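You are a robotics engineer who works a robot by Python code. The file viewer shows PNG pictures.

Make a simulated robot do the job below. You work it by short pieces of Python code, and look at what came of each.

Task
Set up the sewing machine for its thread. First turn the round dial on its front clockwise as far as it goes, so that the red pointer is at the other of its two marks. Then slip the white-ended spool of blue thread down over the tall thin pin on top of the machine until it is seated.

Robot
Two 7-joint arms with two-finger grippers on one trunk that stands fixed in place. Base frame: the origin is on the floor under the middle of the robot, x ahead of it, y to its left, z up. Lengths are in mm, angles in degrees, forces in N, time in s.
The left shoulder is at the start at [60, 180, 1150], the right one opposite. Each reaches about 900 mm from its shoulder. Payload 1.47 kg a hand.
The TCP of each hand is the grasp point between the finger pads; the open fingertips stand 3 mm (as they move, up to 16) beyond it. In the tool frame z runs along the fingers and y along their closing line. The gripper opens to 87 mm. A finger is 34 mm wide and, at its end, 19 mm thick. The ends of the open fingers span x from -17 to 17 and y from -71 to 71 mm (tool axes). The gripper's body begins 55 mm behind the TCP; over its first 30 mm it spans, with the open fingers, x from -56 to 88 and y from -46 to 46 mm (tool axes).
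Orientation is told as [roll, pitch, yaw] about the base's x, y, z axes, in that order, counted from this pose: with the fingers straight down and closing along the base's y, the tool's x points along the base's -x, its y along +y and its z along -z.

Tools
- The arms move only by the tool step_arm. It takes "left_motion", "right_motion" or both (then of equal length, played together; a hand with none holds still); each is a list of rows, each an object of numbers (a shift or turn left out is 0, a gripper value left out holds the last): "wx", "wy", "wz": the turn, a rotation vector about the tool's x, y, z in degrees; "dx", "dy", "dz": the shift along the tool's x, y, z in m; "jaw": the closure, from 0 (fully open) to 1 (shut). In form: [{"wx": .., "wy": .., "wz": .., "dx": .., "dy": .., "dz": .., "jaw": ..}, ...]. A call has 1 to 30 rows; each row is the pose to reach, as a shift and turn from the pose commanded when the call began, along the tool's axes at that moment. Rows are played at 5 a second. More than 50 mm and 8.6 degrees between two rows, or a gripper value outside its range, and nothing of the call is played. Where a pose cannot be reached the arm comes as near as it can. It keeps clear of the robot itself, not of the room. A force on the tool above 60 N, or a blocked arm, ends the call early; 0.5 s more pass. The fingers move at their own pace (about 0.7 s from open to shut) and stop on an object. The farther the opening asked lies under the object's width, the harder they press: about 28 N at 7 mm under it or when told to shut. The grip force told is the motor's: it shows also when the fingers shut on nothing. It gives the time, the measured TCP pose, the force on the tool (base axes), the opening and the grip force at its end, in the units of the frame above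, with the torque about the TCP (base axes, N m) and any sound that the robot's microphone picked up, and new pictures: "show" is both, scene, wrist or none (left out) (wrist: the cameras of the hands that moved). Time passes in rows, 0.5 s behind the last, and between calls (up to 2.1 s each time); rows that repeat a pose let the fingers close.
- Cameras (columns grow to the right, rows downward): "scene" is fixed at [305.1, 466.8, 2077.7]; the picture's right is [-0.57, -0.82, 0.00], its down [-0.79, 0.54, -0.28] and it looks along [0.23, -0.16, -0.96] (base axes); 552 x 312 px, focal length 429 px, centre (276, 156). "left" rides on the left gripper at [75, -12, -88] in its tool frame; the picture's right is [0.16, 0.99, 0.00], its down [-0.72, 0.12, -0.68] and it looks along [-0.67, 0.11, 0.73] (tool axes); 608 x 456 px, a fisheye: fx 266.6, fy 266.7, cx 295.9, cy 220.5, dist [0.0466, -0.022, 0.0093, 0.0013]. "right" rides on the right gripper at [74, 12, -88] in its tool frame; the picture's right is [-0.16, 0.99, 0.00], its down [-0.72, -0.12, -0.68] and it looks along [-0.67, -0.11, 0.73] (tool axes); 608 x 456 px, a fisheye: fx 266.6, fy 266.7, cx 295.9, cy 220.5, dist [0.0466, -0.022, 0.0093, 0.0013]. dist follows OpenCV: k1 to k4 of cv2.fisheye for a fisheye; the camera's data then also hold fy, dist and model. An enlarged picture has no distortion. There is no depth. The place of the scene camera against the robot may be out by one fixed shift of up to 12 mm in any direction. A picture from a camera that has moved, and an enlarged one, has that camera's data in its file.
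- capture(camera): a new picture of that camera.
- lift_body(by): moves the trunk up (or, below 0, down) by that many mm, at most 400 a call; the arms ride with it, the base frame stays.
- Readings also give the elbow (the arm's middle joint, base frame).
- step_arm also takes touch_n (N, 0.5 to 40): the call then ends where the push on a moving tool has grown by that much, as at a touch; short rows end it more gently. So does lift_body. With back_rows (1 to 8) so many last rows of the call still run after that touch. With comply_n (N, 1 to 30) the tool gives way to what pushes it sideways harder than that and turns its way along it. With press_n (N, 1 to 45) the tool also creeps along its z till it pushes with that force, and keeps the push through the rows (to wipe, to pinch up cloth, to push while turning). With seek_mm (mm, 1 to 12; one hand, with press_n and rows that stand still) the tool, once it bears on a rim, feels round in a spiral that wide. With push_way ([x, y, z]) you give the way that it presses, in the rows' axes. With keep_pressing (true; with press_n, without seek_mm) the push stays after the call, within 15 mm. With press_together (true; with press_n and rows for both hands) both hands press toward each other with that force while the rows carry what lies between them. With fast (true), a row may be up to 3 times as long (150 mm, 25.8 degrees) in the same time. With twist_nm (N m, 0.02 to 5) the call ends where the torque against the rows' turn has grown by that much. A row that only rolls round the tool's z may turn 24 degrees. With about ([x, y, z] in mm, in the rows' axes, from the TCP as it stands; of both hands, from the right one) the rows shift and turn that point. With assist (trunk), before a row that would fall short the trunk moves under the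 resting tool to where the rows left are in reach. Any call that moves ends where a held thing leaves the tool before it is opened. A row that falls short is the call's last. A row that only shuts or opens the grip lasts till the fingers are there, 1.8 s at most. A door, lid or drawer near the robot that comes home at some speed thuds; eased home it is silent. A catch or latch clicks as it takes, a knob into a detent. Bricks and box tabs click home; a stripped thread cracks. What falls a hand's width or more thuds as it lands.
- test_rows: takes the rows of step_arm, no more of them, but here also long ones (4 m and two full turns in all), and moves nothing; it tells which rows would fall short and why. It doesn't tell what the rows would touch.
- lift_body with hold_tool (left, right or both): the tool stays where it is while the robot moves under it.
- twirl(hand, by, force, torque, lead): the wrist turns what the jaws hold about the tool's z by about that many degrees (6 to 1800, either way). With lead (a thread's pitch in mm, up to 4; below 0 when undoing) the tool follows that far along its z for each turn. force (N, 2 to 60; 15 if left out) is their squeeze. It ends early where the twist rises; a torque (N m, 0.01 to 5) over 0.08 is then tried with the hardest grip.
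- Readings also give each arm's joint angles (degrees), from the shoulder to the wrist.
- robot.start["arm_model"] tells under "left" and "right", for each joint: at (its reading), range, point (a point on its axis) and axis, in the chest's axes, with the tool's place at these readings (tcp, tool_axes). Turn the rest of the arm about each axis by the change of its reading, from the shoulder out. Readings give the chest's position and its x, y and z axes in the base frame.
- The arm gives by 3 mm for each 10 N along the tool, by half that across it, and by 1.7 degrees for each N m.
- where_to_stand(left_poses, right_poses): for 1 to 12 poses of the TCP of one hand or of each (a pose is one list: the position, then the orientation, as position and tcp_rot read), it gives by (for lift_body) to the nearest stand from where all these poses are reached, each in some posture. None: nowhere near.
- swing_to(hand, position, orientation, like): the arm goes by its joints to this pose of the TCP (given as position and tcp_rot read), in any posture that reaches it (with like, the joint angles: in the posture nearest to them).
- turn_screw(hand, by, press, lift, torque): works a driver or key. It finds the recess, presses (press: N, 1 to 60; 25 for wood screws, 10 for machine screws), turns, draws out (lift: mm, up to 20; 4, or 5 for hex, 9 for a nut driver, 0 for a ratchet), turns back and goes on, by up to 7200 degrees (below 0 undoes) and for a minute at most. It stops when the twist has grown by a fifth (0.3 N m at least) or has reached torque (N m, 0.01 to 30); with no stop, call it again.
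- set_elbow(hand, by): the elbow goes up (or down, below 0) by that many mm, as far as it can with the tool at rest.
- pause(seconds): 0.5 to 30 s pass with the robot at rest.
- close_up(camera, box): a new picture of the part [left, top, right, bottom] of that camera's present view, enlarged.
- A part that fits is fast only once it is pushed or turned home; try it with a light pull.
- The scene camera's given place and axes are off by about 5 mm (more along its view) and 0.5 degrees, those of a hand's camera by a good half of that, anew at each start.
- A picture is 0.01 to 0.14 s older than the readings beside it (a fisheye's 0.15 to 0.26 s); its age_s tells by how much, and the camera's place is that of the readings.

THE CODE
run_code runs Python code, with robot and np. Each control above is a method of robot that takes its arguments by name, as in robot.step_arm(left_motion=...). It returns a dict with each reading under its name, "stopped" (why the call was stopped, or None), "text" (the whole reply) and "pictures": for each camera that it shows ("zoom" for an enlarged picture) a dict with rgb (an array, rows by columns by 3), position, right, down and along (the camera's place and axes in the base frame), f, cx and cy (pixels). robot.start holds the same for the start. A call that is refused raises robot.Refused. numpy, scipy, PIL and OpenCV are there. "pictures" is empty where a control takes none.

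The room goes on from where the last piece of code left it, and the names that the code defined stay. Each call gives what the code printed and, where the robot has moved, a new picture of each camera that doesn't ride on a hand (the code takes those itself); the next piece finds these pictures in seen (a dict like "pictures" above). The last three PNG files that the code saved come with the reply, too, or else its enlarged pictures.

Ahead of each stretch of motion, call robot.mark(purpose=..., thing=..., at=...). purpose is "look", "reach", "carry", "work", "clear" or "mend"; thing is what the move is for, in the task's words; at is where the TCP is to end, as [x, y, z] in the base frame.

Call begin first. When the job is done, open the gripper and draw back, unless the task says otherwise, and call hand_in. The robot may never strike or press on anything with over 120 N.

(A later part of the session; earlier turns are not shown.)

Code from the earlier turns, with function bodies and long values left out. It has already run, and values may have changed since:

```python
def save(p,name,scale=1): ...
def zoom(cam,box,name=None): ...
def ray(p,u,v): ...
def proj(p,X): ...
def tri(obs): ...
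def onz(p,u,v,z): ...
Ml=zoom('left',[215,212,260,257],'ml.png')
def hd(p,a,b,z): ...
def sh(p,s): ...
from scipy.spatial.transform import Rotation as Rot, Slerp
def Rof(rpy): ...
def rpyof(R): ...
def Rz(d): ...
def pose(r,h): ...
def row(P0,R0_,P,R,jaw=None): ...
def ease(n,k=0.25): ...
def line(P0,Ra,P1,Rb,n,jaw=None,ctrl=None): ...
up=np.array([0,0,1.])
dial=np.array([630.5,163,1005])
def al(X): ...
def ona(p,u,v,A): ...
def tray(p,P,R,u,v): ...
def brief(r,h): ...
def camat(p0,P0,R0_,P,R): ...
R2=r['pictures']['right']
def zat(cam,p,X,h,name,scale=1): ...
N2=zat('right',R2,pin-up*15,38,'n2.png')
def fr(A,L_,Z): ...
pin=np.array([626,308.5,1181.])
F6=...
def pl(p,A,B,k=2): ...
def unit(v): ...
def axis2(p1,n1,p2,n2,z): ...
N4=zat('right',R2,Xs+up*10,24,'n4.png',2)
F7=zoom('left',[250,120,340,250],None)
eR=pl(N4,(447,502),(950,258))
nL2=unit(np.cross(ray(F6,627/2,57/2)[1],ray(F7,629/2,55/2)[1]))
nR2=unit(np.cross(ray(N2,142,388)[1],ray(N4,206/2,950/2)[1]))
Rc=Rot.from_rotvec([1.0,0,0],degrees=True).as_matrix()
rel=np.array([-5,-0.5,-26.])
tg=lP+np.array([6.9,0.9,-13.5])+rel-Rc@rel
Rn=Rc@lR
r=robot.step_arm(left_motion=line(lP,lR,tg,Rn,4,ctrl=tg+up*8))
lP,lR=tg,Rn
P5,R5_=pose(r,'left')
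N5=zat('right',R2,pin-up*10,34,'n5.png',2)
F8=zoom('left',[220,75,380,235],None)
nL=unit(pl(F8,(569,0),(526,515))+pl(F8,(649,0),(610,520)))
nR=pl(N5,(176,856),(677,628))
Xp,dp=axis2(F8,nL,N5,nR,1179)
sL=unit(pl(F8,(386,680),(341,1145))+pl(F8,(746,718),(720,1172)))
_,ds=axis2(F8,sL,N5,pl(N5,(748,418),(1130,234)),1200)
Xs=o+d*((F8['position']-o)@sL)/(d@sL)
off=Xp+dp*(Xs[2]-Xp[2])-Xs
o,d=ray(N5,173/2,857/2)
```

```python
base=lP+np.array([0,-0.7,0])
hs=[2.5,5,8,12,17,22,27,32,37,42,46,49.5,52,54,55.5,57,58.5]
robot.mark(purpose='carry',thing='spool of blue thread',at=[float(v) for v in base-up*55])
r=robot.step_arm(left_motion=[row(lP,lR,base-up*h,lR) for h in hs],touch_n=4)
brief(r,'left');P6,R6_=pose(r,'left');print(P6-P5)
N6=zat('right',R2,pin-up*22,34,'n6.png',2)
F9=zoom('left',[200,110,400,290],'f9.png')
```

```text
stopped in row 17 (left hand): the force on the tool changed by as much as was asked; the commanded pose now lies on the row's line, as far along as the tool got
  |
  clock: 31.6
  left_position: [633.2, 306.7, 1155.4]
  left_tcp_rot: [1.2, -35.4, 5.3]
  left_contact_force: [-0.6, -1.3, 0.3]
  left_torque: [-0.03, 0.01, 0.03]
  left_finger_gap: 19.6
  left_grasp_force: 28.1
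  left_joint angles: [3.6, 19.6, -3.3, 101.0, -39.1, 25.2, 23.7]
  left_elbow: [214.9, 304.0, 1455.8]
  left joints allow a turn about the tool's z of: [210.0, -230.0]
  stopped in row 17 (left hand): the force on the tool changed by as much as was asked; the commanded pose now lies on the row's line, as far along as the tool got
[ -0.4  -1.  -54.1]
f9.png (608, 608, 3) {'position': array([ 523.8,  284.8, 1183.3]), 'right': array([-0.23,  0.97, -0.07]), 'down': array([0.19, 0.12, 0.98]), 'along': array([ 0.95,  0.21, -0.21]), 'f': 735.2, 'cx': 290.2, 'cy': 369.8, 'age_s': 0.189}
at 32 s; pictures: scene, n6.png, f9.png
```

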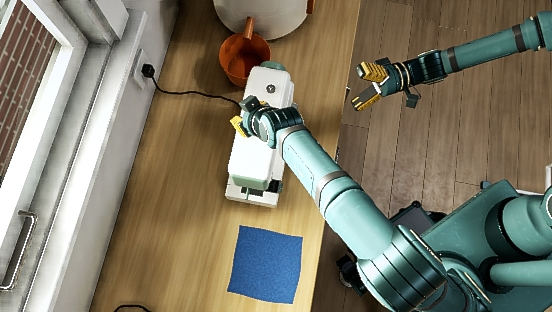

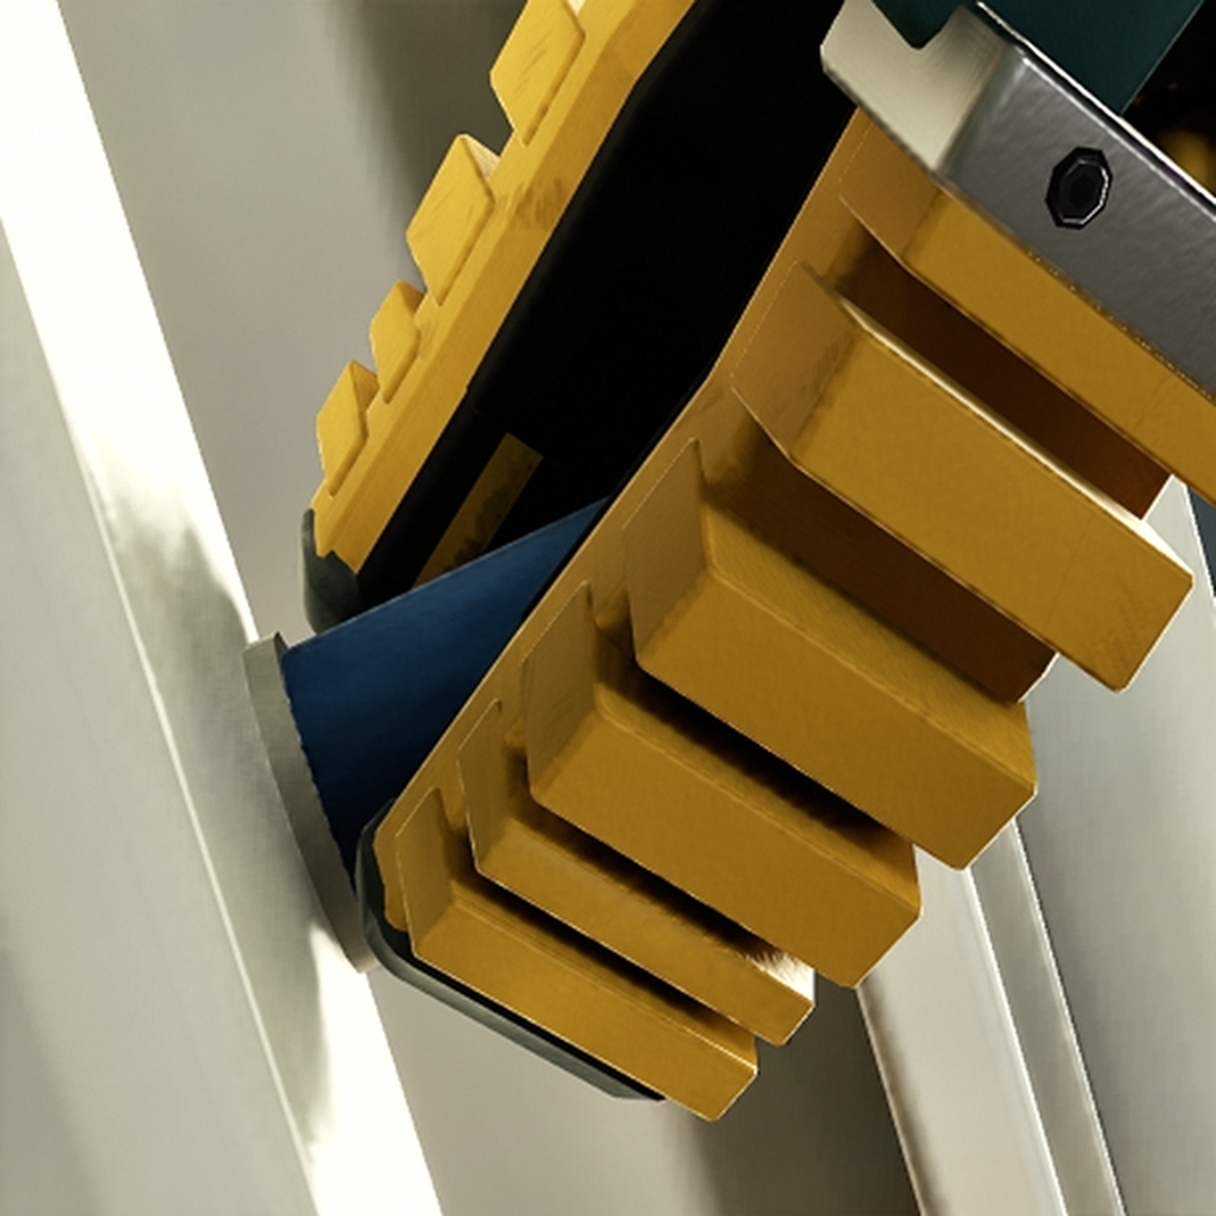

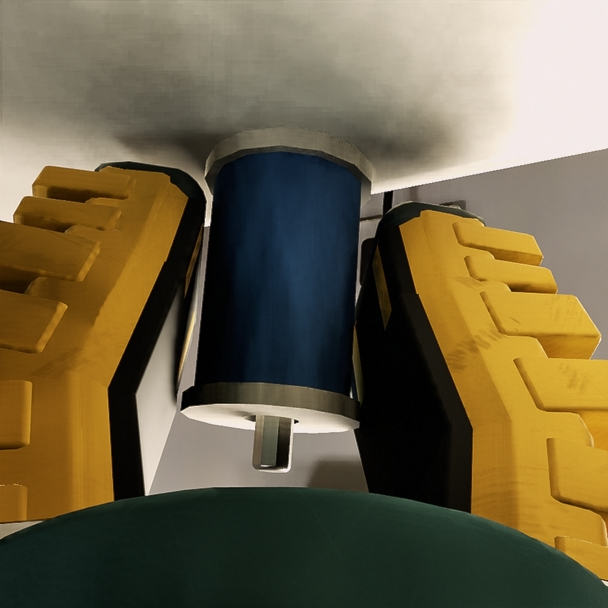

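```python
out=P6-160*R6_[:,2]
robot.mark(purpose='clear',thing='spool of blue thread',at=[float(v) for v in out])
rows=[dict(jaw=0.4)]+line(P6,R6_,out,R6_,8,jaw=0.4)
for x in rows[3:]:x['jaw']=0.0
r=robot.step_arm(left_motion=rows,show='wrist')
brief(r,'left')
L3=r['pictures']['left']
E1=zat('left',L3,pin-up*28,45,'e1.png')
N7=zat('right',R2,pin-up*22,34,'n7.png')
D3=zat('right',R2,dial,35,'d3.png')
```

```text
None
  |
  clock: 34.3
  left_position: [543.2, 297.0, 1285.8]
  left_tcp_rot: [1.4, -35.4, 5.4]
  left_contact_force: [0.9, -0.3, 0.2]
  left_torque: [0.0, 0.0, 0.05]
  left_finger_gap: 87.3
  left_grasp_force: 0.1
  left_joint angles: [0.2, 0.1, 1.1, 105.2, -32.6, 42.0, 18.3]
  left_elbow: [97.6, 303.9, 1491.7]
  left joints allow a turn about the tool's z of: [190.0, -150.0]
at 34 s; pictures: scene, e1.png, n7.png, d3.png
```

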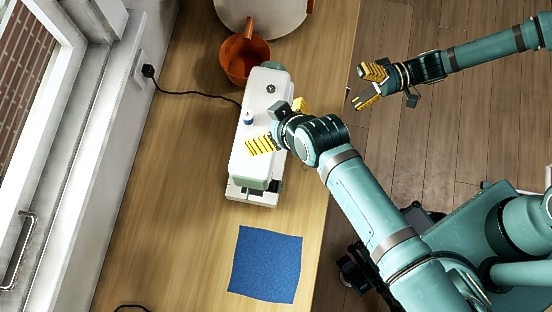

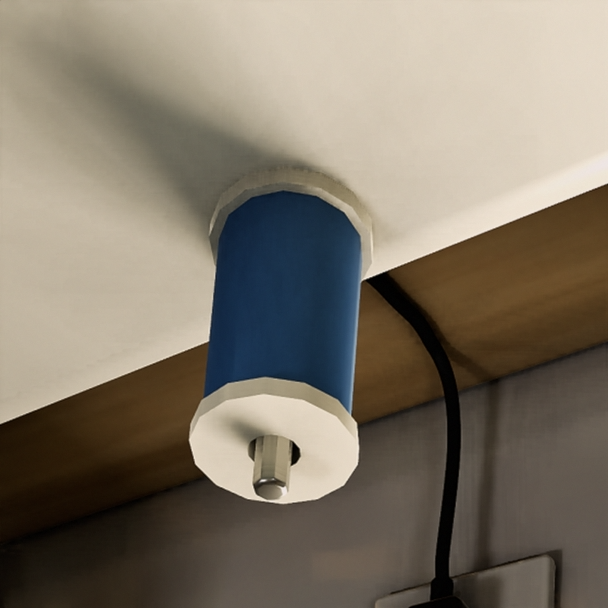

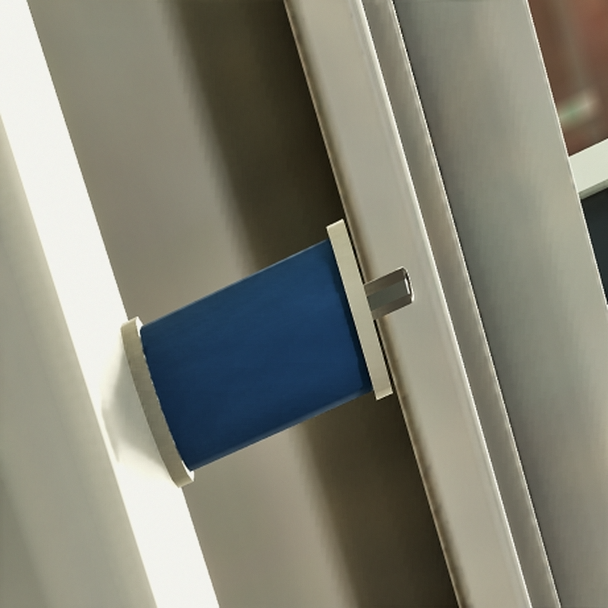

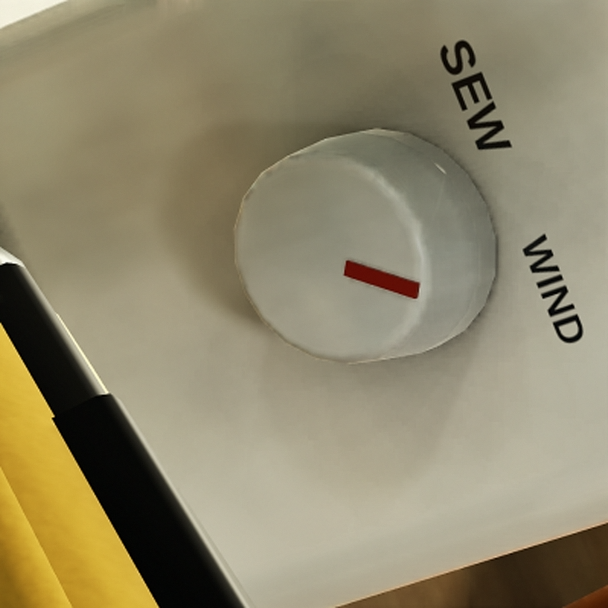

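Request:
hand_in()

```text
Handed in.
```

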